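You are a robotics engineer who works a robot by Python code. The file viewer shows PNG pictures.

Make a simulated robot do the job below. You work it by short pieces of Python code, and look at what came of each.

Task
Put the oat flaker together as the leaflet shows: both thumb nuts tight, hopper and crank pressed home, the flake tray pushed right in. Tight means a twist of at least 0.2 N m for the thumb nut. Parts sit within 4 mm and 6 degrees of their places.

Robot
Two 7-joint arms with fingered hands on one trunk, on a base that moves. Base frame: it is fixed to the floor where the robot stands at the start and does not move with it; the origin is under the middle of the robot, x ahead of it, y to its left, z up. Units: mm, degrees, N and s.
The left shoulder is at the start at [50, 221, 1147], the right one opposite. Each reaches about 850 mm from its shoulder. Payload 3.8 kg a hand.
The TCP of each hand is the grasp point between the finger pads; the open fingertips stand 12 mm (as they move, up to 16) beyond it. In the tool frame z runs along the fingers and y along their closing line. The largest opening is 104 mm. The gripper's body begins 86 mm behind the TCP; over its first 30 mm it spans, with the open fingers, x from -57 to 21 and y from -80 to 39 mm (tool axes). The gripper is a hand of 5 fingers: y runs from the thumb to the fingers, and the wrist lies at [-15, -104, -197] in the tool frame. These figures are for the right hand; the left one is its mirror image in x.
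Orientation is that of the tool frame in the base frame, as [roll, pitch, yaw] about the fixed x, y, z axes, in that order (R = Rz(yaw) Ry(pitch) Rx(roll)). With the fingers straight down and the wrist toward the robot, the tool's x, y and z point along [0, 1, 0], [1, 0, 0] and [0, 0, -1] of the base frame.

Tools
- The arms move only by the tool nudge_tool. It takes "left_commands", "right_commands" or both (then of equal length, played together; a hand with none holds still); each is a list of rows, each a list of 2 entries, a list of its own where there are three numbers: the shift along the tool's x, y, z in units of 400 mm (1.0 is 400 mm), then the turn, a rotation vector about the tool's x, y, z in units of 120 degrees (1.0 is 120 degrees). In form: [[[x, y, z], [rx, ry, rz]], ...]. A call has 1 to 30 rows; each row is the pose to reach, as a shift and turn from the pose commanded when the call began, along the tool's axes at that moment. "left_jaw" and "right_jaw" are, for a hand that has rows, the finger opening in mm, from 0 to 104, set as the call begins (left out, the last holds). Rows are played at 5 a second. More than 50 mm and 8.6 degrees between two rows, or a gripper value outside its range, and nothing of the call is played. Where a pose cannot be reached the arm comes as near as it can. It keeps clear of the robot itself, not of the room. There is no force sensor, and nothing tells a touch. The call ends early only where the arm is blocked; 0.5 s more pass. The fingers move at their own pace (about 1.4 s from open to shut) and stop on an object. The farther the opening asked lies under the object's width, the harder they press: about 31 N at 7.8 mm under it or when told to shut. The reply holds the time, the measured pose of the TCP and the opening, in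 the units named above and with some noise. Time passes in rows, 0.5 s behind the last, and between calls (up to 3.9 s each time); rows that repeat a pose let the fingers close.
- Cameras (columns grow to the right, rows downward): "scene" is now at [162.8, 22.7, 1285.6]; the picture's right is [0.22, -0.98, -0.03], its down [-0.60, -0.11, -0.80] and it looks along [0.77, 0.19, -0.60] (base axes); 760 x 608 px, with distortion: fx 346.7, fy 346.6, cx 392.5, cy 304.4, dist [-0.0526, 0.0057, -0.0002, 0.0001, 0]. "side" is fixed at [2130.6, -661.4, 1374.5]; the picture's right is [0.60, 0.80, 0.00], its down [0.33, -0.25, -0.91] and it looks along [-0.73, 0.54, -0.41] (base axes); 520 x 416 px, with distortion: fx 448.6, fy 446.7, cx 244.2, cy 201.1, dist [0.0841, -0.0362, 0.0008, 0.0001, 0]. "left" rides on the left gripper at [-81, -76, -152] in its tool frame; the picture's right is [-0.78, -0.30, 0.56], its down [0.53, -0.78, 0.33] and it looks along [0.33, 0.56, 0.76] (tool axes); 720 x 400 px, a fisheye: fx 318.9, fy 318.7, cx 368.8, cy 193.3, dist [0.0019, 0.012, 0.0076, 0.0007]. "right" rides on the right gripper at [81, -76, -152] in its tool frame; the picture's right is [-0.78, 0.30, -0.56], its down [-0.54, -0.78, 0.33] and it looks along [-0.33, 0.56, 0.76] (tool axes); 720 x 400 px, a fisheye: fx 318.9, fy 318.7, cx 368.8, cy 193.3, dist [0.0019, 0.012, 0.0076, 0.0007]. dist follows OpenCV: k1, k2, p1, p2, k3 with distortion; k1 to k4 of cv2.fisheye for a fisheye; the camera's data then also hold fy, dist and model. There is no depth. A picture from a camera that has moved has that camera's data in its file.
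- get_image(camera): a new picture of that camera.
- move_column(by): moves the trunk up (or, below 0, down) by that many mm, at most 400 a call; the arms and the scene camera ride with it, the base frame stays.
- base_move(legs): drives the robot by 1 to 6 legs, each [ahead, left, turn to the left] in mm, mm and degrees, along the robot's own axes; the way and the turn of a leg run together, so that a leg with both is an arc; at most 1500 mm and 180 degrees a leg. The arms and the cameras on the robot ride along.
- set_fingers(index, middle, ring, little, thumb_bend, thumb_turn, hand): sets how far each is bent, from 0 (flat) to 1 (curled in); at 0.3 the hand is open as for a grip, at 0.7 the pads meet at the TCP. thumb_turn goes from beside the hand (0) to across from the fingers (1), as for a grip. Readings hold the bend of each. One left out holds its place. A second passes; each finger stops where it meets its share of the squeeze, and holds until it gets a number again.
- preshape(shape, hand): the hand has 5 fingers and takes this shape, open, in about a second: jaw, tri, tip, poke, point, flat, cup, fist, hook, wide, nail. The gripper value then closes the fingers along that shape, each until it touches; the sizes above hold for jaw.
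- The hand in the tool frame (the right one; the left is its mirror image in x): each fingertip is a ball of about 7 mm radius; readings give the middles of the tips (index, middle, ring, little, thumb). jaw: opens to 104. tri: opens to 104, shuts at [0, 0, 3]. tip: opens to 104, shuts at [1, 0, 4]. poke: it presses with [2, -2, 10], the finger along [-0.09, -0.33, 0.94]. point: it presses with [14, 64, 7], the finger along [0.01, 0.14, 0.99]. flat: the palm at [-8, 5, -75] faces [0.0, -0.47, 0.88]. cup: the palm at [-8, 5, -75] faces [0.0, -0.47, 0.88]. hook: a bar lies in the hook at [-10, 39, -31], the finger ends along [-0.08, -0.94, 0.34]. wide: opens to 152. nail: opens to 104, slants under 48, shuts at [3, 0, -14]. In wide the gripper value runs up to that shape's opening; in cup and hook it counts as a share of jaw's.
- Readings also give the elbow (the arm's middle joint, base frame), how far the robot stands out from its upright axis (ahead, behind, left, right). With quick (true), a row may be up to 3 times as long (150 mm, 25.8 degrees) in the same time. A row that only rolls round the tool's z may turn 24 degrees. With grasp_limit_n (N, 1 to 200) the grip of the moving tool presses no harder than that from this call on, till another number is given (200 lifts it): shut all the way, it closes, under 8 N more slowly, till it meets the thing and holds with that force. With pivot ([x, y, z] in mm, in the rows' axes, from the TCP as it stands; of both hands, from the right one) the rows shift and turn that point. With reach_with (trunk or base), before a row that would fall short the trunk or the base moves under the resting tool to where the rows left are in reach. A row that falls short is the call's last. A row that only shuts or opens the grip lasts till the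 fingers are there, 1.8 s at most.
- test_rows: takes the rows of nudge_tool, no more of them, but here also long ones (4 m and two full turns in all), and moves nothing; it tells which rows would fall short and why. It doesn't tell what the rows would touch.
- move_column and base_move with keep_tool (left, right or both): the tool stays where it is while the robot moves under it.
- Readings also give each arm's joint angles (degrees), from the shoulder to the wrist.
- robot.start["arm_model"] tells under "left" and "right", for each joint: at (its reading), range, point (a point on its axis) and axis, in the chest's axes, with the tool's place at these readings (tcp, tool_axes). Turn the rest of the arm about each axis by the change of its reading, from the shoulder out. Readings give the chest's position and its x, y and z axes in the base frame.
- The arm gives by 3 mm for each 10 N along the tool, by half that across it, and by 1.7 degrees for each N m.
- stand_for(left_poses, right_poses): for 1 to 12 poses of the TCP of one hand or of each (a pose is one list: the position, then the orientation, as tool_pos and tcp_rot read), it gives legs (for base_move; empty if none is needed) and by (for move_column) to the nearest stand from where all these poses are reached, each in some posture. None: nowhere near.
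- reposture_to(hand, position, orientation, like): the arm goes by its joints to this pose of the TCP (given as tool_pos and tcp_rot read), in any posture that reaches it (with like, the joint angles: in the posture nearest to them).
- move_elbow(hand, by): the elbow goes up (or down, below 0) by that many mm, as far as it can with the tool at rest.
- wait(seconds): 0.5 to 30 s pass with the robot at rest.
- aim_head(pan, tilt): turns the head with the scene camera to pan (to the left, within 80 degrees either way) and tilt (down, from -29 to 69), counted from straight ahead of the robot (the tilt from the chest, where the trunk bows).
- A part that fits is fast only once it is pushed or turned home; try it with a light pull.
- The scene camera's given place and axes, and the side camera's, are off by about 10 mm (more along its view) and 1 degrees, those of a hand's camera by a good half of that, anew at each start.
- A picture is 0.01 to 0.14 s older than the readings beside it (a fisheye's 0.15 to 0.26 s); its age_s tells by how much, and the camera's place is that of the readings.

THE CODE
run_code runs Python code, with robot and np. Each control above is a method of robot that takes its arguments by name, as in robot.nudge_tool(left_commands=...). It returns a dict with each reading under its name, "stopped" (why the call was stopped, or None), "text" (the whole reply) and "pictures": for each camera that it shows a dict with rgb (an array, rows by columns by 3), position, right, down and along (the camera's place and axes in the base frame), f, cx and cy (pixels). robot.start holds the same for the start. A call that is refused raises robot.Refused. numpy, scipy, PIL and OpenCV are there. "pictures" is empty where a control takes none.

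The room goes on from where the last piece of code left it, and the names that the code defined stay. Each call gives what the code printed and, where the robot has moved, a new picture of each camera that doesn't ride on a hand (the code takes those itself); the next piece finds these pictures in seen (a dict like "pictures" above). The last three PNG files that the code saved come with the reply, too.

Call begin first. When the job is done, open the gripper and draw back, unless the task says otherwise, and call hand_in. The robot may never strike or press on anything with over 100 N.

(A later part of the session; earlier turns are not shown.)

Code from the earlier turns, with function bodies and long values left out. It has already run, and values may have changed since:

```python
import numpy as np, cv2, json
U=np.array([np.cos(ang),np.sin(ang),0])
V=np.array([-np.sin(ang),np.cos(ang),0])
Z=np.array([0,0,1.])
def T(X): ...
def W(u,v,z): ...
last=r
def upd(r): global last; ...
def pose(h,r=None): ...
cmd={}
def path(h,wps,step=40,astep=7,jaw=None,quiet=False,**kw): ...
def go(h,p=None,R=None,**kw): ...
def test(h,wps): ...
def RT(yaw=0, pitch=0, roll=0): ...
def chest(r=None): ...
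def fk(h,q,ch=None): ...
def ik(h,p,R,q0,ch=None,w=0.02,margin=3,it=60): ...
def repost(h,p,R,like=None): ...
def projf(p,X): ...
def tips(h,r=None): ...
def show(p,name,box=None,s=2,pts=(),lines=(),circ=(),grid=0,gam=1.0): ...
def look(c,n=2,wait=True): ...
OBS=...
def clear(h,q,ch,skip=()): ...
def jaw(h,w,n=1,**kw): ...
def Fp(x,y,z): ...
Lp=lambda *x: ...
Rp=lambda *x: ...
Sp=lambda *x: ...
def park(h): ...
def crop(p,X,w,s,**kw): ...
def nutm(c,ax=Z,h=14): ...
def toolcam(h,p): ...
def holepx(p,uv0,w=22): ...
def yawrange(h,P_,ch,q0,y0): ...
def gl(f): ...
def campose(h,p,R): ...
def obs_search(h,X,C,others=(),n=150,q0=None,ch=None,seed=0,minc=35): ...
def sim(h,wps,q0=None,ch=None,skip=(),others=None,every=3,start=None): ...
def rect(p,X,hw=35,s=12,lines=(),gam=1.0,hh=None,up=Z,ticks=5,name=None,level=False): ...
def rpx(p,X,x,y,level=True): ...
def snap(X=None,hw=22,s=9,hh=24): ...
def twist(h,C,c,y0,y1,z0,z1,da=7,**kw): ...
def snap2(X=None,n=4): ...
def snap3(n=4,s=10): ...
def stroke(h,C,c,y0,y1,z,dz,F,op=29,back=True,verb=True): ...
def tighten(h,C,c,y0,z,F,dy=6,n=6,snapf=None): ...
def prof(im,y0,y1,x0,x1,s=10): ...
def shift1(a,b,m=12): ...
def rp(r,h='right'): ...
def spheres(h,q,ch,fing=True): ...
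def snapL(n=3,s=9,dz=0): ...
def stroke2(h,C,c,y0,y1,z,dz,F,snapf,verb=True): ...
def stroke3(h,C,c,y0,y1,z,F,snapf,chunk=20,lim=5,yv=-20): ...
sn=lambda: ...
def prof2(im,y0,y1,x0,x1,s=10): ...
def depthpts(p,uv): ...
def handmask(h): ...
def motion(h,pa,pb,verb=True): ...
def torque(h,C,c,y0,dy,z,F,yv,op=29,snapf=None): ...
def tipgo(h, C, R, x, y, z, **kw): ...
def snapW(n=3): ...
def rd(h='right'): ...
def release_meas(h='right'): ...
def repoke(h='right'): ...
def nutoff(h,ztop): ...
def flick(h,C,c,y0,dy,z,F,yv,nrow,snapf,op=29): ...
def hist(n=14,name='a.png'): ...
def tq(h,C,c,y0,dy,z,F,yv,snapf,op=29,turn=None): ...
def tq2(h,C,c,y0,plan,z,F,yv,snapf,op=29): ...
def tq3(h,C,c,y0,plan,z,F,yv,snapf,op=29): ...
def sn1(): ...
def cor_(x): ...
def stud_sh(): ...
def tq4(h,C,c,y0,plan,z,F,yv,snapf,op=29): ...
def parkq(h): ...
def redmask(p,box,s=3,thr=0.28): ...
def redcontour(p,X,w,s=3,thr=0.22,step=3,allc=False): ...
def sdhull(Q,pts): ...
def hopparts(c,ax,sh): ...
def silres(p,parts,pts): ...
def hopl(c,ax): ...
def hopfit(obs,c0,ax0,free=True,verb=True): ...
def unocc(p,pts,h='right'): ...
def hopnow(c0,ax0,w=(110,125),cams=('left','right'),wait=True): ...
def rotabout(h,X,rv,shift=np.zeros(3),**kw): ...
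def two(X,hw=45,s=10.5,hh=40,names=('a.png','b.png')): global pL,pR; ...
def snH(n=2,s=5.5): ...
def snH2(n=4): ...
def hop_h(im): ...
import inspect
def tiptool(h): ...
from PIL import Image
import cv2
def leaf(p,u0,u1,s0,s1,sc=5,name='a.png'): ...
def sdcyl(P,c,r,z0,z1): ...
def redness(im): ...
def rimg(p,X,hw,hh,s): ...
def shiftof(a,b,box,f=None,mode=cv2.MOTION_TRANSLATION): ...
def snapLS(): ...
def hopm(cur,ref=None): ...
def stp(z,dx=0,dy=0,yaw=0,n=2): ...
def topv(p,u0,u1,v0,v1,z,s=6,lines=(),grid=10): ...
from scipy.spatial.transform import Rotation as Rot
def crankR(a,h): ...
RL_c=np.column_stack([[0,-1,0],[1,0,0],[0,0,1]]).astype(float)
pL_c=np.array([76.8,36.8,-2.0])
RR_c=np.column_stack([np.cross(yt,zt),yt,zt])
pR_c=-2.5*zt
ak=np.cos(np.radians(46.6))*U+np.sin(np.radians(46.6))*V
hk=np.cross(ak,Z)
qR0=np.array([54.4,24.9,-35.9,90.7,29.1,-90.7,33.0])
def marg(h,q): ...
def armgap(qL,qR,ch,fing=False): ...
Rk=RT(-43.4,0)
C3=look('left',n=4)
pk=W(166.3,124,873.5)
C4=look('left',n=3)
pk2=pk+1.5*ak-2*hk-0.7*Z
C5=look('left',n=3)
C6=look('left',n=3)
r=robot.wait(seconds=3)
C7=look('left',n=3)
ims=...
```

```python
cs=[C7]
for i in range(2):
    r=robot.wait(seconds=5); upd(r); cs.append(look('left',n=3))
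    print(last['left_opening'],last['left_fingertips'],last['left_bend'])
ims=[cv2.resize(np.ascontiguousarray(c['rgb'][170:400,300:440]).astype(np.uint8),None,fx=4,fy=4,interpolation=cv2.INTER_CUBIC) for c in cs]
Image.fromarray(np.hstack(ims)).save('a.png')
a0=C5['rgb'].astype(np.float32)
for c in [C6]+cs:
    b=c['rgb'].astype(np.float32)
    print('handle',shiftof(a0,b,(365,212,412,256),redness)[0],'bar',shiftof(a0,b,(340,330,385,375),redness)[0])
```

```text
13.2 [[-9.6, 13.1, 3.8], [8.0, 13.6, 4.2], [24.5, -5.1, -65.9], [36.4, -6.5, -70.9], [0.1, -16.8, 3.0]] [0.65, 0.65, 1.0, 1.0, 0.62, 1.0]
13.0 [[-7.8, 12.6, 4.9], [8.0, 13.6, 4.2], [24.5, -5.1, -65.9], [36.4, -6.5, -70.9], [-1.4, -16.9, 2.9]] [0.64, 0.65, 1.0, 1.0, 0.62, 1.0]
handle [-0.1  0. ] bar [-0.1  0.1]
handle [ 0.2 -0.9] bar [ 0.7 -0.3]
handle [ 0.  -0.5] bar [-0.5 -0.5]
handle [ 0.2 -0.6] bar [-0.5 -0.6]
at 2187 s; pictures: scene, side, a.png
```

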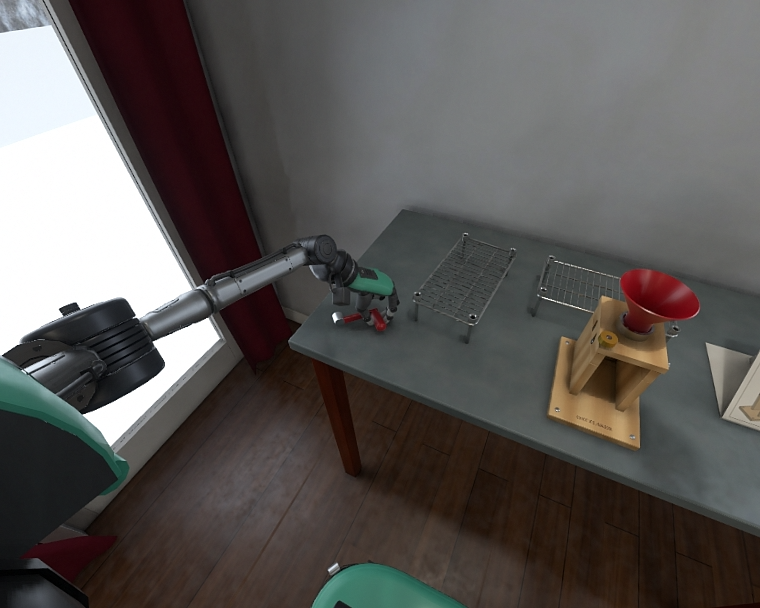

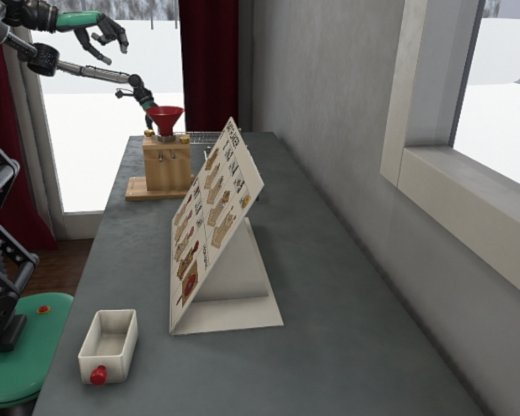

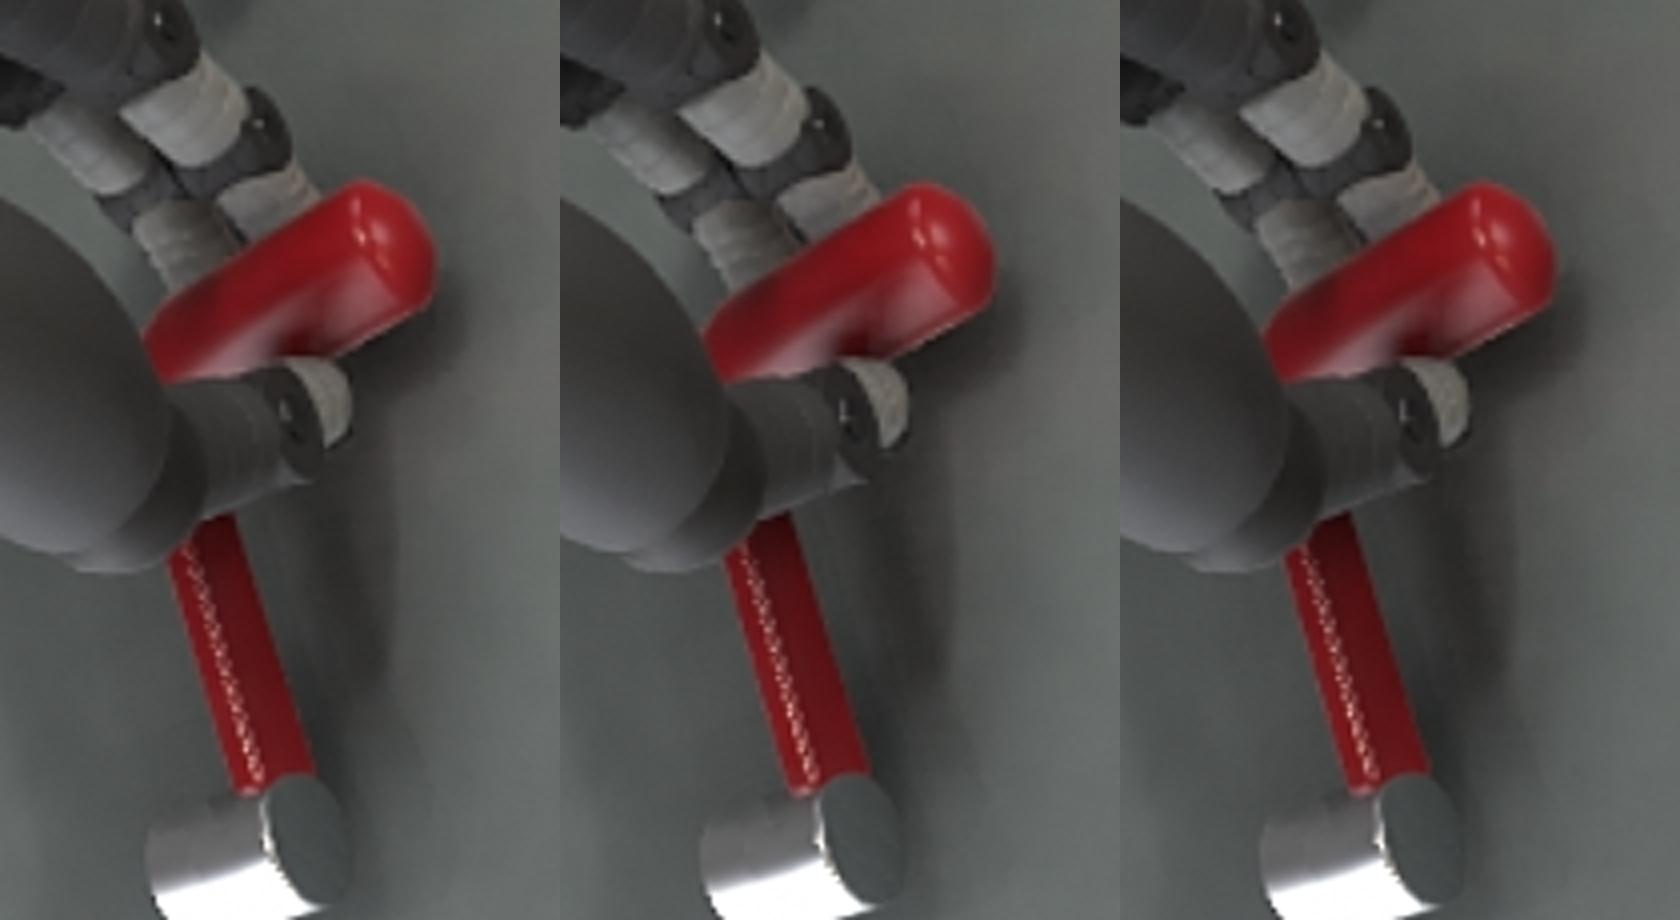

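```python
OBS.pop('crank',None)
ch=chest(); qLn=np.array(last['left_joint angles']); qRn=np.array(last['right_joint angles'])
def HO(beta,yaw,pit): return Rot.from_rotvec(Z*np.radians(yaw)).as_matrix()@Rot.from_rotvec(V*np.radians(pit)).as_matrix()@Rot.from_rotvec(-U*np.radians(beta)).as_matrix()@crankR(V,U)
out=[]
for beta in (0,15,30):
  for yaw in (0,15,30):
    for pit in (-30,-15):
      Rc=HO(beta,yaw,pit)
      for c in ((420,45,990),(350,45,990),(300,45,980)):
        C=W(*c)
        qL,eL=ik('left',C+Rc@pL_c,Rc@RL_c,qLn,ch)
        qR,eR=ik('right',C+Rc@pR_c,Rc@RR_c,qR0,ch)
        if eR>1 or eL>1: continue
        cl,cr=clear('left',qL,ch),clear('right',qR,ch)
        out.append((min(marg('left',qL),marg('right',qR),cl[0],cr[0]),beta,yaw,pit,c,qL,qR,cl,cr))
out.sort(key=lambda x:-x[0])
for o in out[:14]: print(round(o[0]),o[1:5],np.round(o[5]),np.round(o[6]),o[7],o[8])
```

```text
43 (15, 0, -30, (420, 45, 990)) [ 43.  20. -44.  81.  50. -66.  42.] [ 33.  35. -84. 101. -82. -48. 103.] (55, 'rack2', 'palm') (93, 'table', 'finger')
40 (0, 15, -30, (350, 45, 990)) [ 22.  24. -26. 103.  23. -65.  56.] [ 15.  17. -51.  80.   5.  35. -10.] (48, 'rack2', 'finger') (68, 'table', 'wrist')
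39 (15, 0, -15, (420, 45, 990)) [ 49.  16. -52.  79.  41. -75.  47.] [ 41.  32. -96.  94. -85. -63. 124.] (54, 'rack2', 'finger') (88, 'table', 'finger')
39 (15, 15, -30, (420, 45, 990)) [ 35.  17. -36.  88.  35. -70.  55.] [  5.  26. -42.  98.   5.  16.  -3.] (39, 'rack2', 'finger') (93, 'table', 'finger')
38 (0, 0, -30, (420, 45, 990)) [ 28.  15. -31.  96.  28. -64.  44.] [ -1.  16. -37.  90.   4.  31. -20.] (67, 'rack2', 'finger') (86, 'table', 'finger')
37 (0, 30, -30, (350, 45, 990)) [ 16.  14. -19. 107.   5. -72.  63.] [ 29.  21. -63.  71.   3.  46.   6.] (48, 'rack2', 'finger') (41, 'table', 'wrist')
36 (30, 0, -30, (420, 45, 990)) [ 54.  15. -52.  62.  68. -71.  32.] [ 31.  33. -79. 108. -57. -50.  83.] (37, 'rack2', 'finger') (97, 'table', 'finger')
35 (0, 15, -30, (420, 45, 990)) [ 23.  12. -29. 100.  12. -68.  57.] [ 13.  27. -49.  85.   6.  38.  -5.] (53, 'rack2', 'finger') (68, 'table', 'wrist')
34 (0, 0, -15, (420, 45, 990)) [ 37.  17. -44.  93.  20. -72.  50.] [  1.  11. -37.  81.  10.  45. -16.] (64, 'rack2', 'finger') (75, 'table', 'base')
34 (0, 15, -15, (420, 45, 990)) [ 32.  11. -39.  94.   6. -79.  59.] [ 11.  21. -47.  76.  10.  50.  -1.] (47, 'rack2', 'finger') (48, 'table', 'wrist')
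34 (30, 0, -15, (420, 45, 990)) [ 59.  11. -59.  59.  59. -77.  38.] [ 34.  34. -84. 104. -67. -54. 109.] (37, 'rack2', 'palm') (94, 'table', 'finger')
34 (0, 15, -15, (350, 45, 990)) [ 30.  21. -34.  99.  14. -77.  56.] [ 14.  11. -49.  70.   9.  48.  -5.] (40, 'rack2', 'finger') (48, 'table', 'wrist')
32 (0, 30, -30, (300, 45, 980)) [ 15.  24. -18. 107.  13. -67.  65.] [ 30.  12. -64.  63.   3.  46.   3.] (38, 'rack2', 'finger') (32, 'table', 'wrist')
32 (0, 30, -30, (420, 45, 990)) [ 20.   9. -28. 103.  -3. -74.  70.] [ 27.  30. -61.  75.   3.  51.   9.] (48, 'rack2', 'finger') (41, 'table', 'wrist')
at 2187 s; pictures: none, as the robot has not moved
```

```python
Rc=HO(0,0,-30); Cc=W(420,48,985)
pLh,RLh=Cc+Rc@pL_c,Rc@RL_c
wps=[(pk2+40*Z-8*ak,Rk),(W(175,105,985),RT(-35,0)),(W(300,110,1010),RT(-10,0)),(pLh,RLh)]
sim('left',wps,skip=('table',))
path('left',wps,step=22) if 'step' in inspect.signature(path).parameters or any(p.kind==p.VAR_KEYWORD for p in inspect.signature(path).parameters.values()) else path('left',wps)
C8=look('left',n=3); b=C8['rgb'].astype(np.float32)
print(last['left_opening'],'handle',shiftof(a0,b,(365,212,412,256),redness)[0],'bar',shiftof(a0,b,(340,330,385,375),redness)[0])
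show(C8,'l.png')
r=robot.aim_head(pan=3,tilt=48); upd(r)
pRh,RRh=Cc+Rc@pR_c,Rc@RR_c
ppre=pRh-90*RRh[:,2]
q,er=ik('right',ppre,RRh,np.array([-1,16,-37,90,4,31,-20.]),chest()); print(T(ppre),np.round(q),er,clear('right',q,chest()),armgap(np.array(last['left_joint angles']),q,chest()))
```

```text
0 [160. 121. 913.] [ 37.  48. -43.  73.  82. -52. -41.] 0.0 (7, 'rack2', 'finger')  elb [  35. -266. 1169.]
3 [175. 105. 985.] [ 37.  57. -42.  91.  73. -54. -17.] 0.0 (36, 'rack2', 'finger')  elb [   6. -287. 1195.]
6 [ 250.  108. 1000.] [ 38.  49. -44. 101.  49. -61.  18.] 0.0 (41, 'rack2', 'finger')  elb [  31. -267. 1174.]
9 [ 325.  112. 1009.] [ 39.  38. -46. 102.  36. -69.  38.] 0.0 (49, 'rack2', 'finger')  elb [  74. -240. 1150.]
12 [ 401.  120. 1007.] [ 37.  30. -44.  98.  35. -64.  47.] 0.0 (46, 'rack2', 'finger')  elb [ 111. -234. 1126.]
14 [ 451.  125. 1005.] [ 35.  24. -43.  95.  34. -58.  53.] 0.0 (63, 'rack2', 'finger')  elb [ 139. -234. 1110.]
left T [ 450.9  128.6 1005.9] err [1.9 3.3 0.8] aerr 0.2 open 13.1 q [36.7, 25.1, -44.9, 94.0, 34.7, -57.4, 54.3]
13.1 handle [ 0.  -1.6] bar [ 1.  -0.7]
[ 456.4  -34.4 1006. ] [-17.  24. -33. 107.   4.  31. -23.] 0.004152626125122311 (112, 'table', 'finger') (89, 'finger', 'finger')
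at 2193 s; pictures: scene, side, l.png
```

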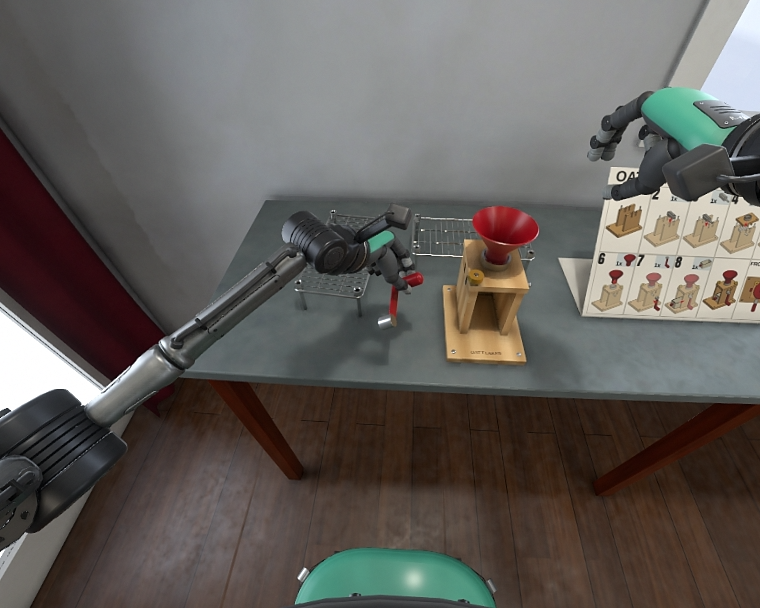

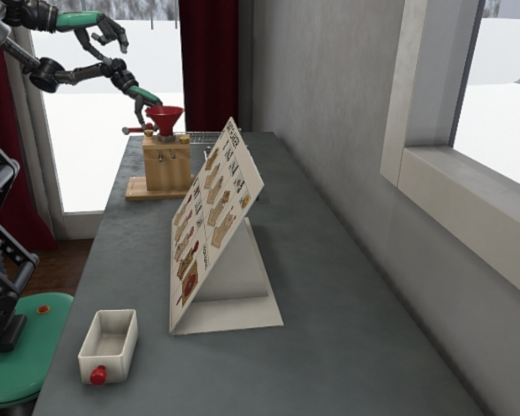

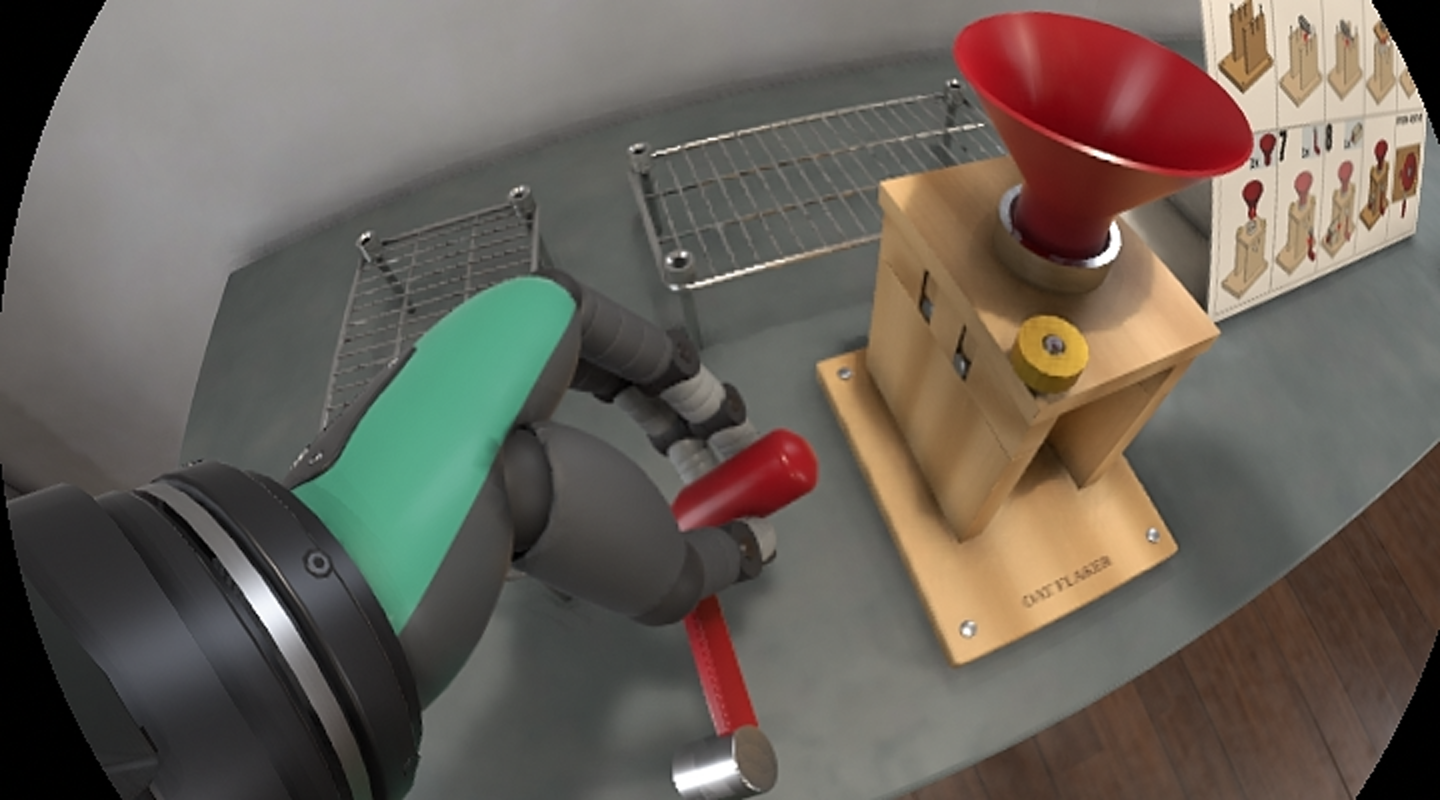

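```python
Rp=cmd['right'][1]
print(np.degrees(Rot.from_matrix(Rp.T@RRh).magnitude()))
from scipy.spatial.transform import Slerp
def sl(Ra,Rb,t): return Slerp([0,1],Rot.from_matrix([Ra,Rb]))(t).as_matrix()
wps=[(W(640,10,1200),sl(Rp,RRh,0.35)),(W(560,-40,1090),sl(Rp,RRh,0.85)),(ppre,RRh)]
sim('right',wps)
print(test('right',wps))
```

```text
55.14521507351454
0 [ 661.   53. 1230.] [ 34.  85. -34. 140.  21. -42.  68.] 9.1 (142, 'hopper', 'finger')  elb [ 972. -355. 1304.]
1 [ 651.   32. 1215.] [ 38.  91. -47. 140.  -1. -30.  84.] 27.3 (129, 'hopper', 'finger')  elb [ 975. -370. 1322.]
2 [ 640.   10. 1200.] [ 35.  93. -56. 140. -42. -29. 115.] 37.5 (123, 'hopper', 'finger')  elb [ 975. -379. 1326.]
3 [ 624.   -0. 1178.] [ 30.  89. -61. 140. -61. -37. 120.] 31.5 (117, 'hopper', 'finger')  elb [ 974. -370. 1304.]
4 [ 608.  -10. 1156.] [ 25.  85. -63. 140. -71. -43. 117.] 20.1 (121, 'hopper', 'finger')  elb [ 970. -363. 1281.]
5 [ 592.  -20. 1134.] [ 22.  81. -66. 140. -77. -46. 113.] 5.4 (133, 'hopper', 'finger')  elb [ 967. -361. 1262.]
6 [ 576.  -30. 1112.] [ 20.  77. -69. 137. -87. -48. 114.] 0.0 (143, 'hopper', 'finger')  elb [ 960. -357. 1240.]
9 [ 519.  -38. 1056.] [  19.   61.  -75.  123. -105.  -49.  115.] 0.0 (146, 'flaker', 'finger')  elb [ 923. -338. 1168.]
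12 [ 456.  -34. 1006.] [  21.   45.  -80.  107. -114.  -51.  116.] 0.0 (112, 'table', 'finger')  elb [ 870. -316. 1115.]
right hand would fall short: row 1, 2, 3 (row 1: joint 4 at its end (1 is at the shoulder); short by 45.0 mm and 10.0 degrees; another posture of the arm reaches the last pose; with reach_with the robot looks for a place from which the rows are in reach)
right fingertips at the last pose, as now bent (base frame): [[768.0, -210.0, 1021.0], [784.0, -210.0, 1028.0], [806.0, -274.0, 1023.0], [815.0, -281.0, 1028.0], [795.0, -222.0, 986.0]]
at 2193 s; pictures: scene, side
```

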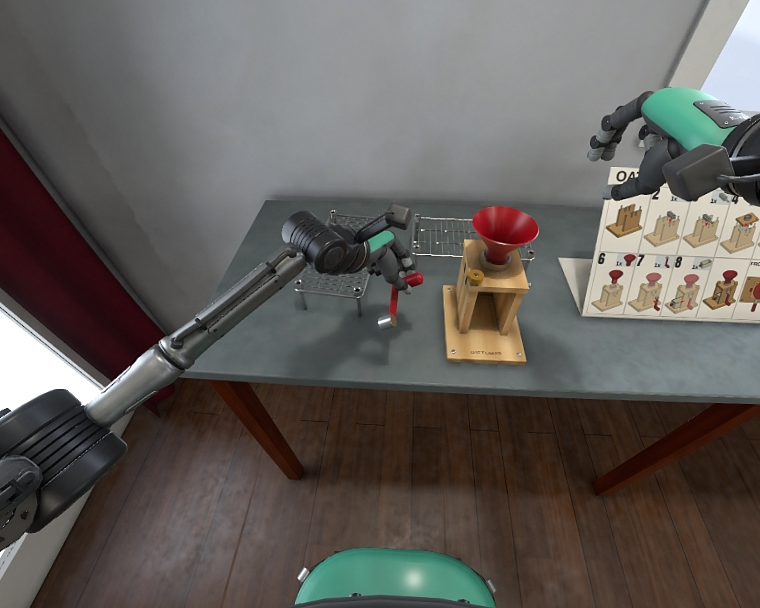

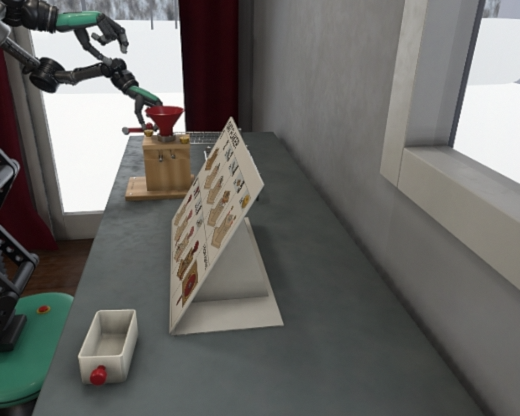

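```python
ch=chest(); qRn=np.array(last['right_joint angles']); qLn=np.array(last['left_joint angles'])
pA=W(560,-70,1030)
qA,er=ik('right',pA,RRh,np.array([-17,24,-33,107,4,31,-23.]),ch); print(np.round(qA),er)
for t in np.linspace(0,1,9):
    q=qRn+(qA-qRn)*t; f=fk('right',q,ch)
    print(round(t,2),np.round(T(f[0])),clear('right',q,ch),armgap(qLn,q,ch,True))
sim('right',[(ppre,RRh),(pRh,RRh)],q0=qA,start=(pA,RRh))
```

```text
[-32.  40. -19. 118.   9.  38. -17.] 0.004441236690142979
0.0 [ 672.   75. 1244.] (150, 'hopper', 'finger') (190, 'cam', 'finger')
0.12 [ 637.   78. 1208.] (111, 'hopper', 'finger') (146, 'cam', 'finger')
0.25 [ 608.   74. 1175.] (83, 'hopper', 'finger') (109, 'cam', 'finger')
0.38 [ 585.   64. 1144.] (72, 'hopper', 'finger') (79, 'cam', 'finger')
0.5 [ 568.   48. 1116.] (73, 'hopper', 'finger') (63, 'cam', 'finger')
0.62 [ 557.   27. 1091.] (89, 'hopper', 'finger') (65, 'cam', 'finger')
0.75 [ 553.    0. 1067.] (110, 'flaker', 'finger') (85, 'cam', 'finger')
0.88 [ 554.  -32. 1047.] (136, 'flaker', 'finger') (118, 'cam', 'finger')
1.0 [ 560.  -70. 1030.] (148, 'table', 'finger') (154, 'cam', 'finger')
0 [ 534.  -61. 1024.] [-27.  36. -23. 116.   8.  35. -18.] 0.0 (139, 'table', 'finger')  elb [ 845. -489. 1097.]
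3 [ 456.  -34. 1006.] [-17.  24. -33. 107.   3.  31. -22.] 0.0 (112, 'table', 'finger')  elb [ 787. -458. 1056.]
6 [421.  46. 986.] [ -1.  15. -36.  89.   3.  31. -19.] 0.0 (81, 'table', 'finger')  elb [ 743. -383. 1038.]
at 2193 s; pictures: none, as the robot has not moved
```

```python
repost('right',pA,RRh,like=[float(x) for x in qA])
jaw('right',44,n=3,grasp_limit_n=12)
go('right',ppre,RRh)
go('right',pRh-60*RRh[:,2],RRh)
HR=look('right',n=4); HL=look('left',n=4,wait=False); HS_=look('scene',n=4,wait=False)
show(HR,'r.png'); show(HL,'l.png')
```

```text
Traceback (most recent call last):
  File "code225", line 1, in <module>
    repost('right',pA,RRh,like=[float(x) for x in qA])
    ~~~~~~^^^^^^^^^^^^^^^^^^^^^^^^^^^^^^^^^^^^^^^^^^^^
  File "code10", line 6, in repost
    r=upd(robot.reposture_to(**a)); sync(); cmd[h]=(np.array(p,float),R) if np.linalg.norm(pose(h)[0]-p)<5 else pose(h)
          ~~~~~~~~~~~~~~~~~~^^^^^
Refused: it found no way there; nothing moved
at 2193 s; pictures: scene, side
```

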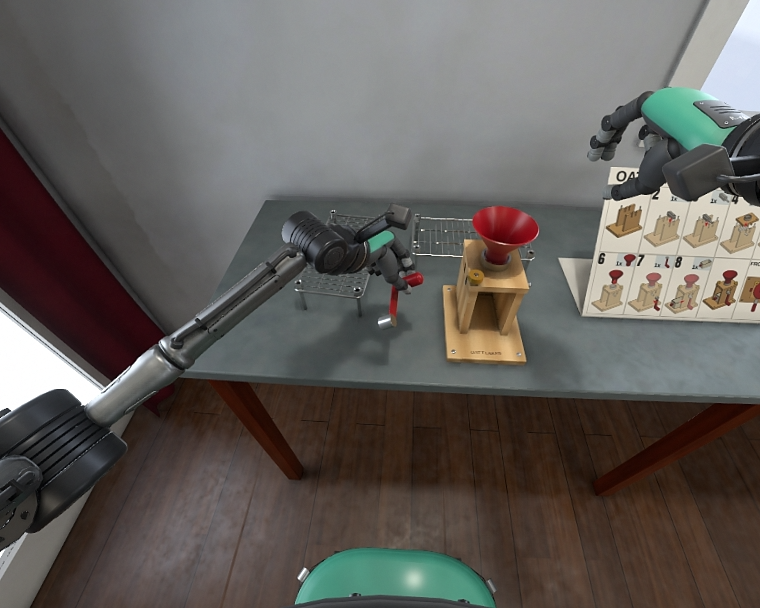

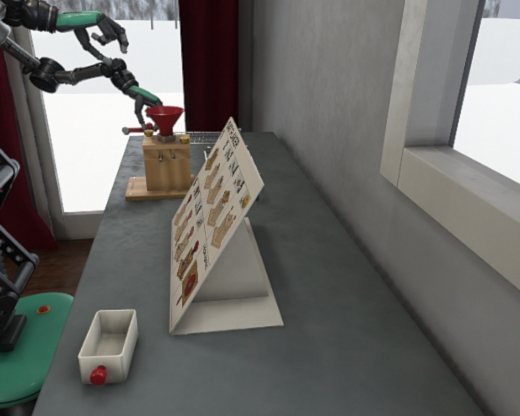

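```python
qB,er=ik('right',ppre,RRh,np.array([-17,24,-33,107,4,31,-23.]),ch)
wps=[]
for t in (0.25,0.5,0.75):
    q=qRn+(qA-qRn)*t; f=fk('right',q,ch); wps.append((f[0],f[1]))
wps+= [(W(510,-20,1025),RRh),(ppre,RRh),(pRh,RRh)]
sim('right',wps)
print(test('right',wps))
```

```text
0 [ 656.   75. 1227.] [ 33.  77. -30. 136.  30. -46.  56.] 0.0 (132, 'hopper', 'finger')  elb [ 964. -334. 1271.]
3 [ 608.   74. 1175.] [ 28.  73. -36. 132.  21. -28.  49.] 0.0 (83, 'hopper', 'finger')  elb [ 956. -330. 1243.]
6 [ 568.   48. 1116.] [  5.  61. -28. 127.  -2.  -7.  45.] 0.0 (73, 'hopper', 'finger')  elb [ 932. -361. 1175.]
9 [ 553.    0. 1067.] [-18.  42. -16. 123. -14.  15.  27.] 0.0 (110, 'flaker', 'finger')  elb [ 872. -444. 1105.]
12 [ 510.  -20. 1025.] [-23.  20. -17. 111. -21.  32.   5.] 0.0 (127, 'table', 'finger')  elb [ 775. -485. 1059.]
15 [445.  -8. 999.] [-17.  11. -24. 102. -24.  32.  -0.] 0.0 (100, 'table', 'finger')  elb [ 726. -464. 1041.]
17 [421.  46. 986.] [ -7.   6. -25.  89. -25.  33.  -0.] 0.0 (81, 'table', 'finger')  elb [ 699. -410. 1032.]
every row is in reach
right fingertips at the last pose, as now bent (base frame): [[777.0, -123.0, 1001.0], [792.0, -123.0, 1008.0], [814.0, -187.0, 1003.0], [824.0, -194.0, 1008.0], [803.0, -135.0, 965.0]]
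at 2193 s; pictures: scene, side
```

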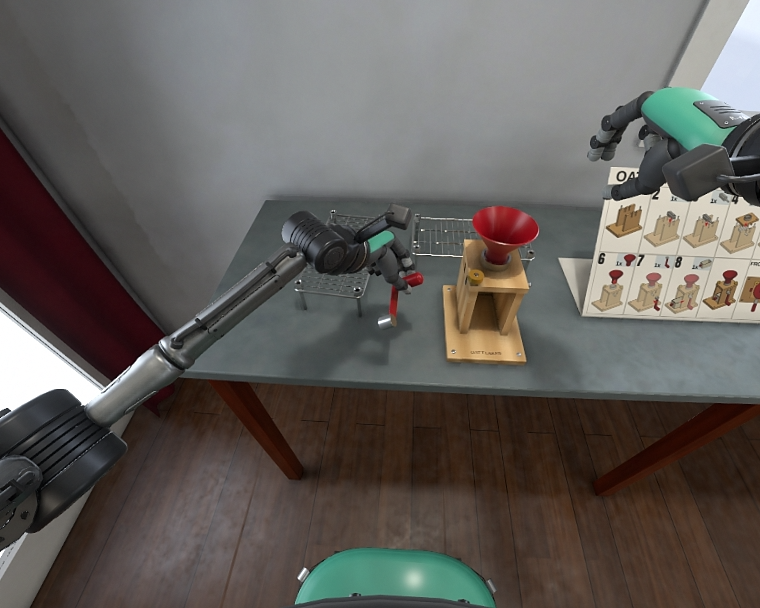

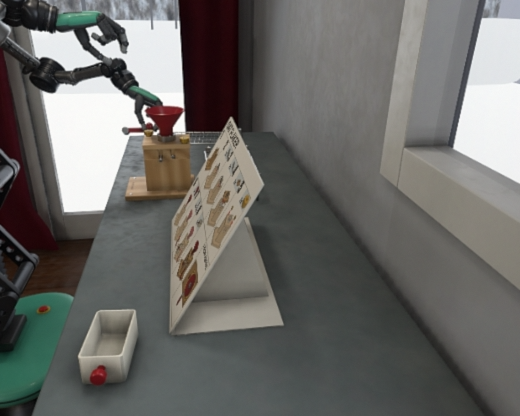

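```python
jaw('right',44,n=3,grasp_limit_n=12)
path('right',wps[:-1],step=25)
go('right',pRh-60*RRh[:,2],RRh)
HR=look('right',n=4); HL=look('left',n=4,wait=False); HS_=look('scene',n=4,wait=False)
show(HR,'r.png'); show(HL,'l.png')
print(last['right_fingertips'],last['left_opening'])
```

```text
right T [ 454.8  -31.9 1005.6] err [-0.1  3.  -0.4] aerr 0.3 open 43.2 q [-23.1, 11.6, -22.1, 106.8, -26.2, 33.2, 0.5]
right T [444.2  -7.1 999.5] err [-0.1  0.7  0.3] aerr 0.2 open 43.2 q [-17.6, 9.7, -23.0, 101.3, -26.2, 33.0, 0.9]
[[8.8, 29.8, 4.0], [-8.3, 29.1, 4.1], [-24.8, -7.8, -55.2], [-36.4, -8.4, -61.9], [0.1, -29.9, 3.6]] 13.0
at 2199 s; pictures: scene, side, r.png, l.png
```

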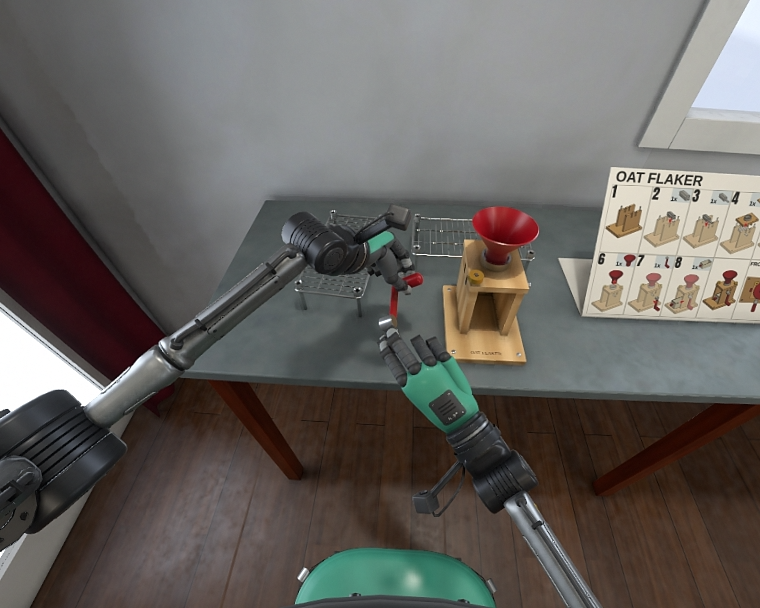

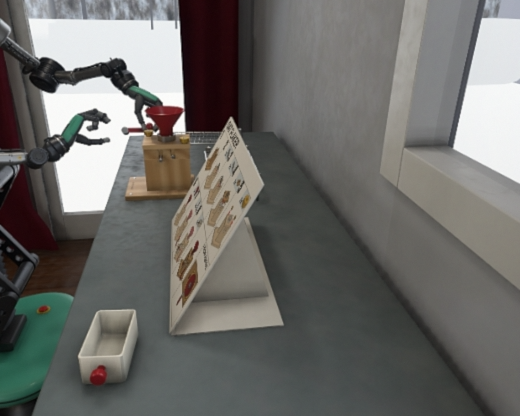

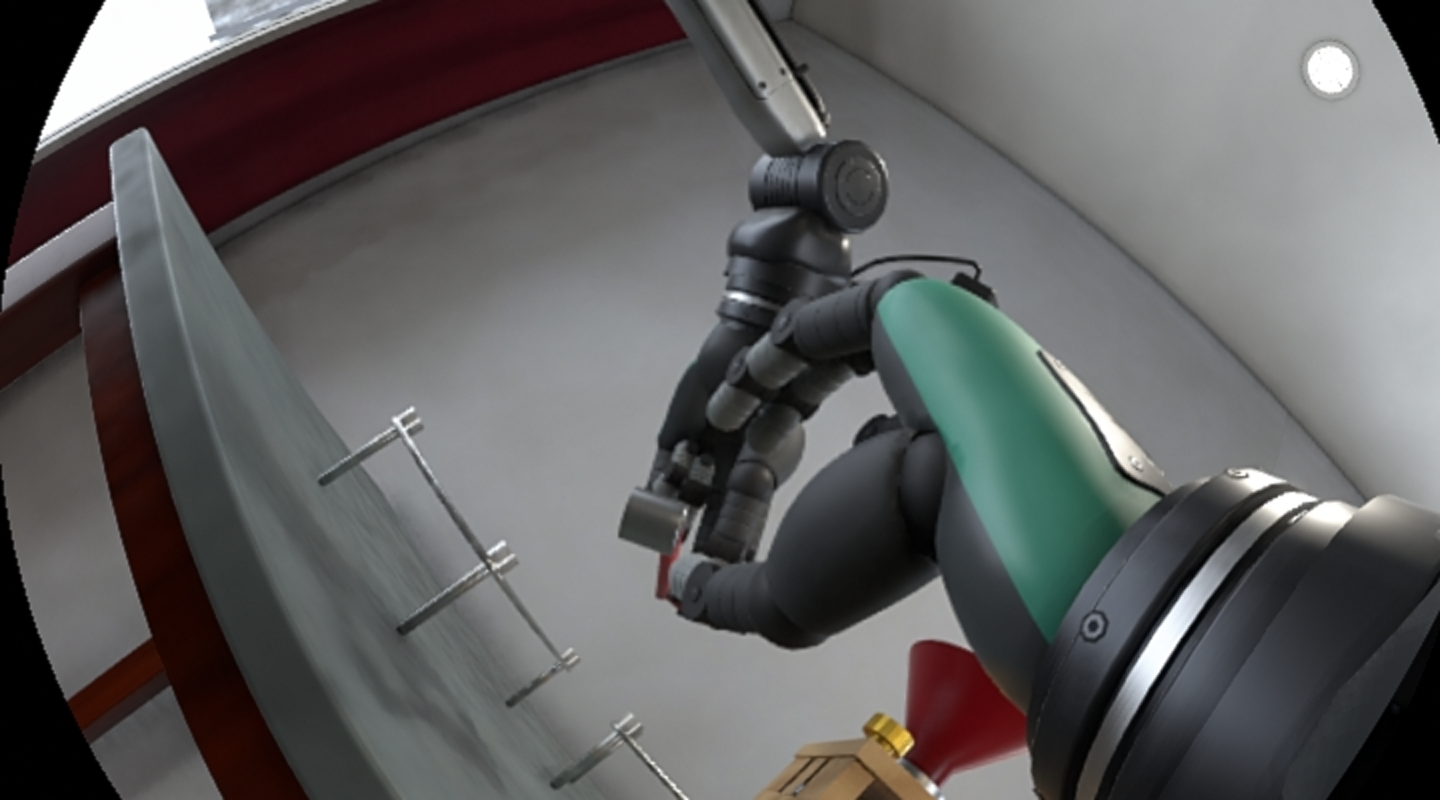

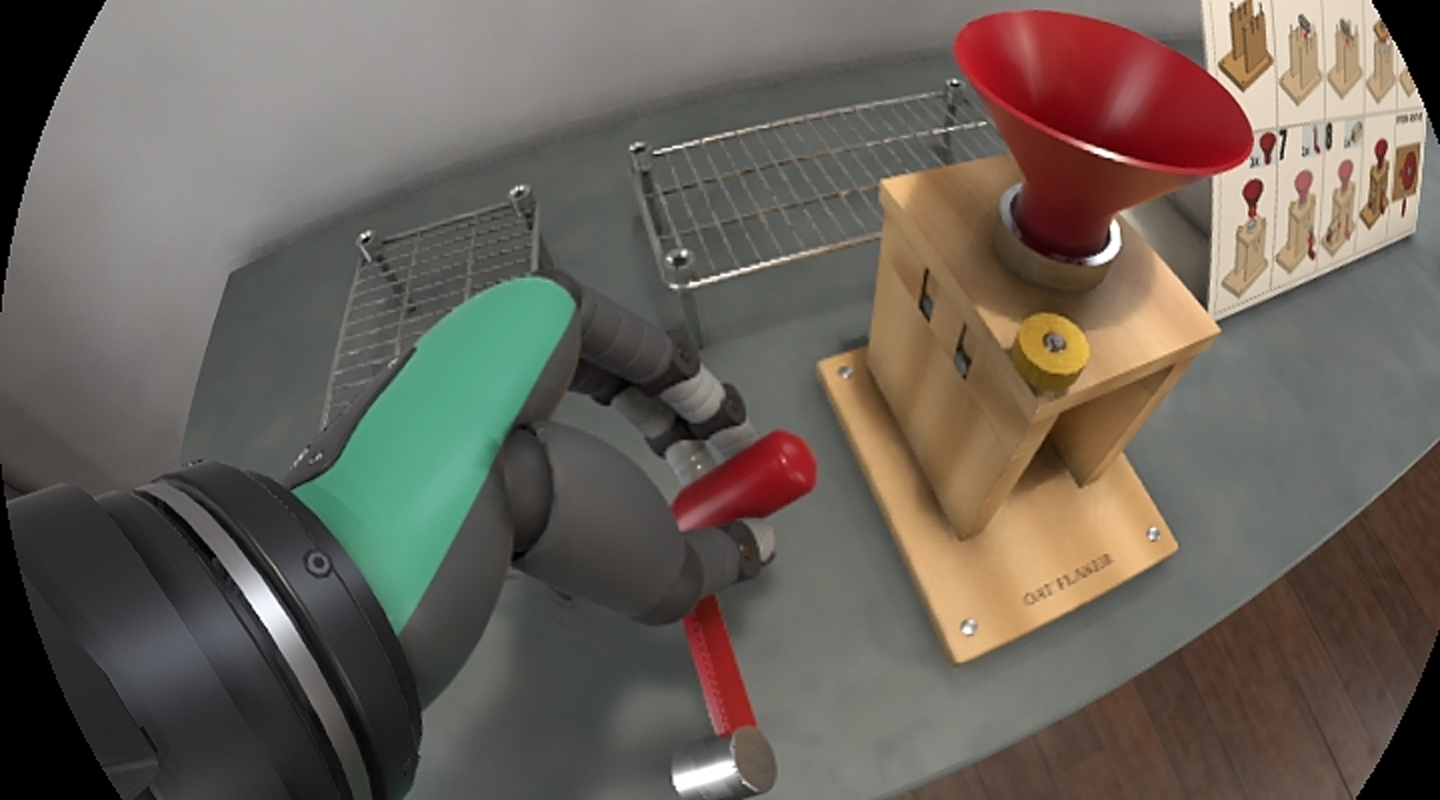

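```python
CR=dict(rh=10.3,h0=-11,h1=11,L=76.8,rk=10.8,k0=13,k1=58,b0=6,b1=11,bw=7)
def boxl(c,R,lo,hi):
    import itertools
    L=[]
    for ax in range(3):
        o=[i for i in range(3) if i!=ax]
        for s1,s2 in itertools.product((0,1),(0,1)):
            a=np.zeros(3); a[o[0]]=(lo,hi)[s1][o[0]]; a[o[1]]=(lo,hi)[s2][o[1]]; b=a.copy(); a[ax]=lo[ax]; b[ax]=hi[ax]
            L.append(np.array([c+R@(a+(b-a)*t) for t in np.linspace(0,1,6)]))
    return L
def circ(c,ax,r,n=40):
    e1=np.cross(ax,[0.3,0.5,0.8]); e1/=np.linalg.norm(e1); e2=np.cross(ax,e1); t=np.linspace(0,2*np.pi,n)
    return c+r*(np.cos(t)[:,None]*e1+np.sin(t)[:,None]*e2)
def crankl(c,R):
    a,h,n=R.T
    L=[circ(c+CR['h0']*h,h,CR['rh']),circ(c+CR['h1']*h,h,CR['rh'])]
    L+=[circ(c+CR['L']*a+k*h,h,CR['rk']) for k in (CR['k0']+4,CR['k1']-4)]
    L+=boxl(c,R,(9,CR['b0'],-CR['bw']),(CR['L']+8,CR['b1'],CR['bw']))
    return L
def tipl(h,p,idx=(0,1,4)):
    P=np.array(tips(h)); return [circ(P[i],(P[i]-p['position'])/np.linalg.norm(P[i]-p['position']),7) for i in idx]
def ov(p,X,hw,hh,s,lines=(),lines2=(),gam=1.0,up=None):
    d=X-p['position']; dist=np.linalg.norm(d); d=d/dist; up=Z if up is None else up; rt=np.cross(d,up); rt/=np.linalg.norm(rt); u2=np.cross(rt,d)
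    xs=np.arange(-hw,hw,1/s); ys=np.arange(hh,-hh,-1/s); XX,YY=np.meshgrid(xs,ys)
    P=X+XX[...,None]*rt+YY[...,None]*u2
    px=projf(p,P.reshape(-1,3)).reshape(XX.shape+(2,)).astype(np.float32)
    im=cv2.remap(np.ascontiguousarray(p['rgb']).astype(np.float32),px[...,0],px[...,1],cv2.INTER_CUBIC)
    im=(255*(np.clip(im,0,255)/255)**gam).astype(np.uint8)
    def to(Q):
        w=Q-p['position']; k=dist/(w@d); return np.column_stack([(w@rt*k+hw)*s,(hh-w@u2*k)*s])
    for Ls,col in ((lines,(0,255,0)),(lines2,(0,200,255))):
        for L in Ls: cv2.polylines(im,[np.round(to(np.array(L))*8).astype(np.int32)],False,col,1,cv2.LINE_AA,3)
    for x in range(-int(hw//5)*5,int(hw)+1,5):
        X_=int((x+hw)*s); cv2.line(im,(X_,0),(X_,7),(255,255,0),1)
        if x%10==0: cv2.putText(im,str(x),(X_-9,19),0,0.4,(255,255,0),1)
    for y in range(-int(hh//5)*5,int(hh)+1,5):
        Y_=int((hh-y)*s); cv2.line(im,(0,Y_),(7,Y_),(255,255,0),1)
        if y%10==0: cv2.putText(im,str(y),(9,Y_+4),0,0.4,(255,255,0),1)
    ov.ax=(rt,u2,d,dist)
    return im
def sv(ims,name='a.png'): Image.fromarray(np.hstack(ims) if isinstance(ims,(list,tuple)) else ims).save(name)
pl,Rl=pose('left'); Rce=Rl@RL_c.T; ce=pl-Rce@pL_c
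print(T(ce))
ims=[ov(p,ce,45,60,6.5,crankl(ce,Rce),tipl('right',p),gam=0.75,up=u_) for p,u_ in ((HR,-Rce[:,2]),(HL,Rce[:,0]),(HS_,Rce[:,0]))]
sv(ims)
```

```text
[419.3  51.  984.9]
at 2199 s; pictures: a.png
```

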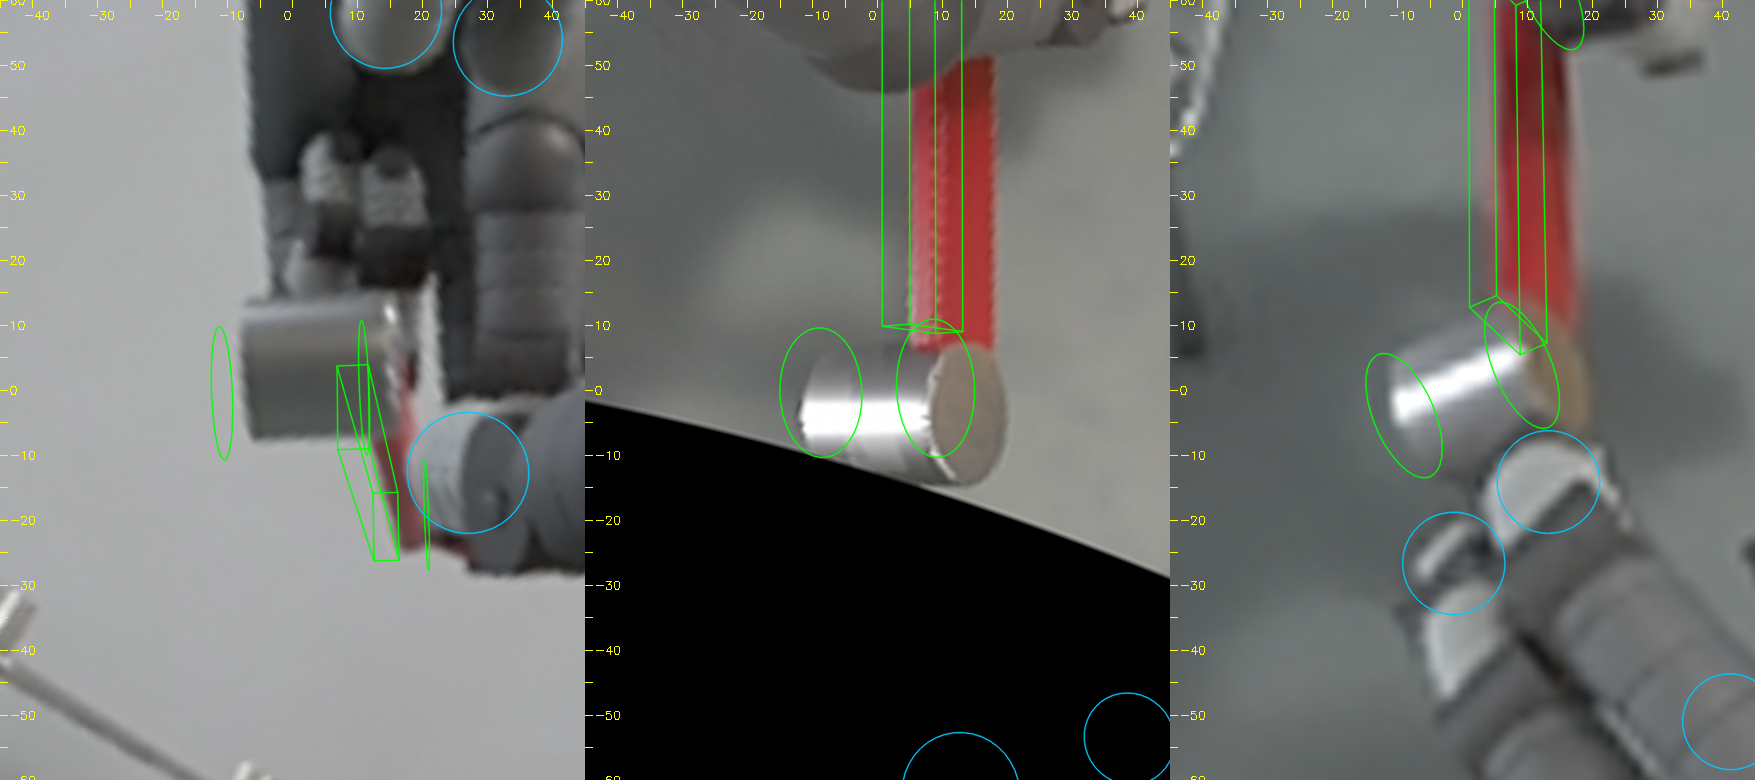

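```python
def offs(X,obs):
    # obs: (picture, up, (x,y) offset seen in ov) -> 3D correction
    A=[];b=[]
    for p,up,xy in obs:
        d=X-p['position']; d/=np.linalg.norm(d); rt=np.cross(d,up); rt/=np.linalg.norm(rt); u2=np.cross(rt,d)
        A+=[rt,u2]; b+=list(xy)
    A=np.array(A); b=np.array(b); s=np.linalg.lstsq(A,b,rcond=None)[0]
    return s,A@s-b
s,res=offs(ce,[(HR,-Rce[:,2],(4.2,3.7)),(HL,Rce[:,0],(4.3,-3.8)),(HS_,Rce[:,0],(3.7,-2))])
print(s@Rce,res)
ce2=ce+s
pRh2=ce2+Rce@pR_c; RRh2=Rce@RR_c
go('right',pRh2-22*RRh2[:,2],RRh2,step=12)
HR=look('right',n=4); HL=look('left',n=4,wait=False); HS_=look('scene',n=4,wait=False)
ims=[ov(p,ce2,45,50,6.5,crankl(ce2,Rce),tipl('right',p),gam=0.75,up=u_) for p,u_ in ((HR,-Rce[:,2]),(HL,Rce[:,0]),(HS_,Rce[:,0]))]
sv(ims)
pr_,Rr_=pose('right'); print('hub in right tool',(ce2-pr_)@Rr_)
```

```text
[-4.9  5.3 -1.2] [ 0.5 -0.8 -0.8 -0.8 -0.   0.7]
right T [432.7  26.6 994.3] err [1.  2.2 0.3] aerr 0.3 open 43.2 q [-11.0, 7.4, -23.7, 94.6, -26.2, 32.9, 1.4]
hub in right tool [ 0.9 -0.1 22.5]
at 2201 s; pictures: scene, side, a.png
```

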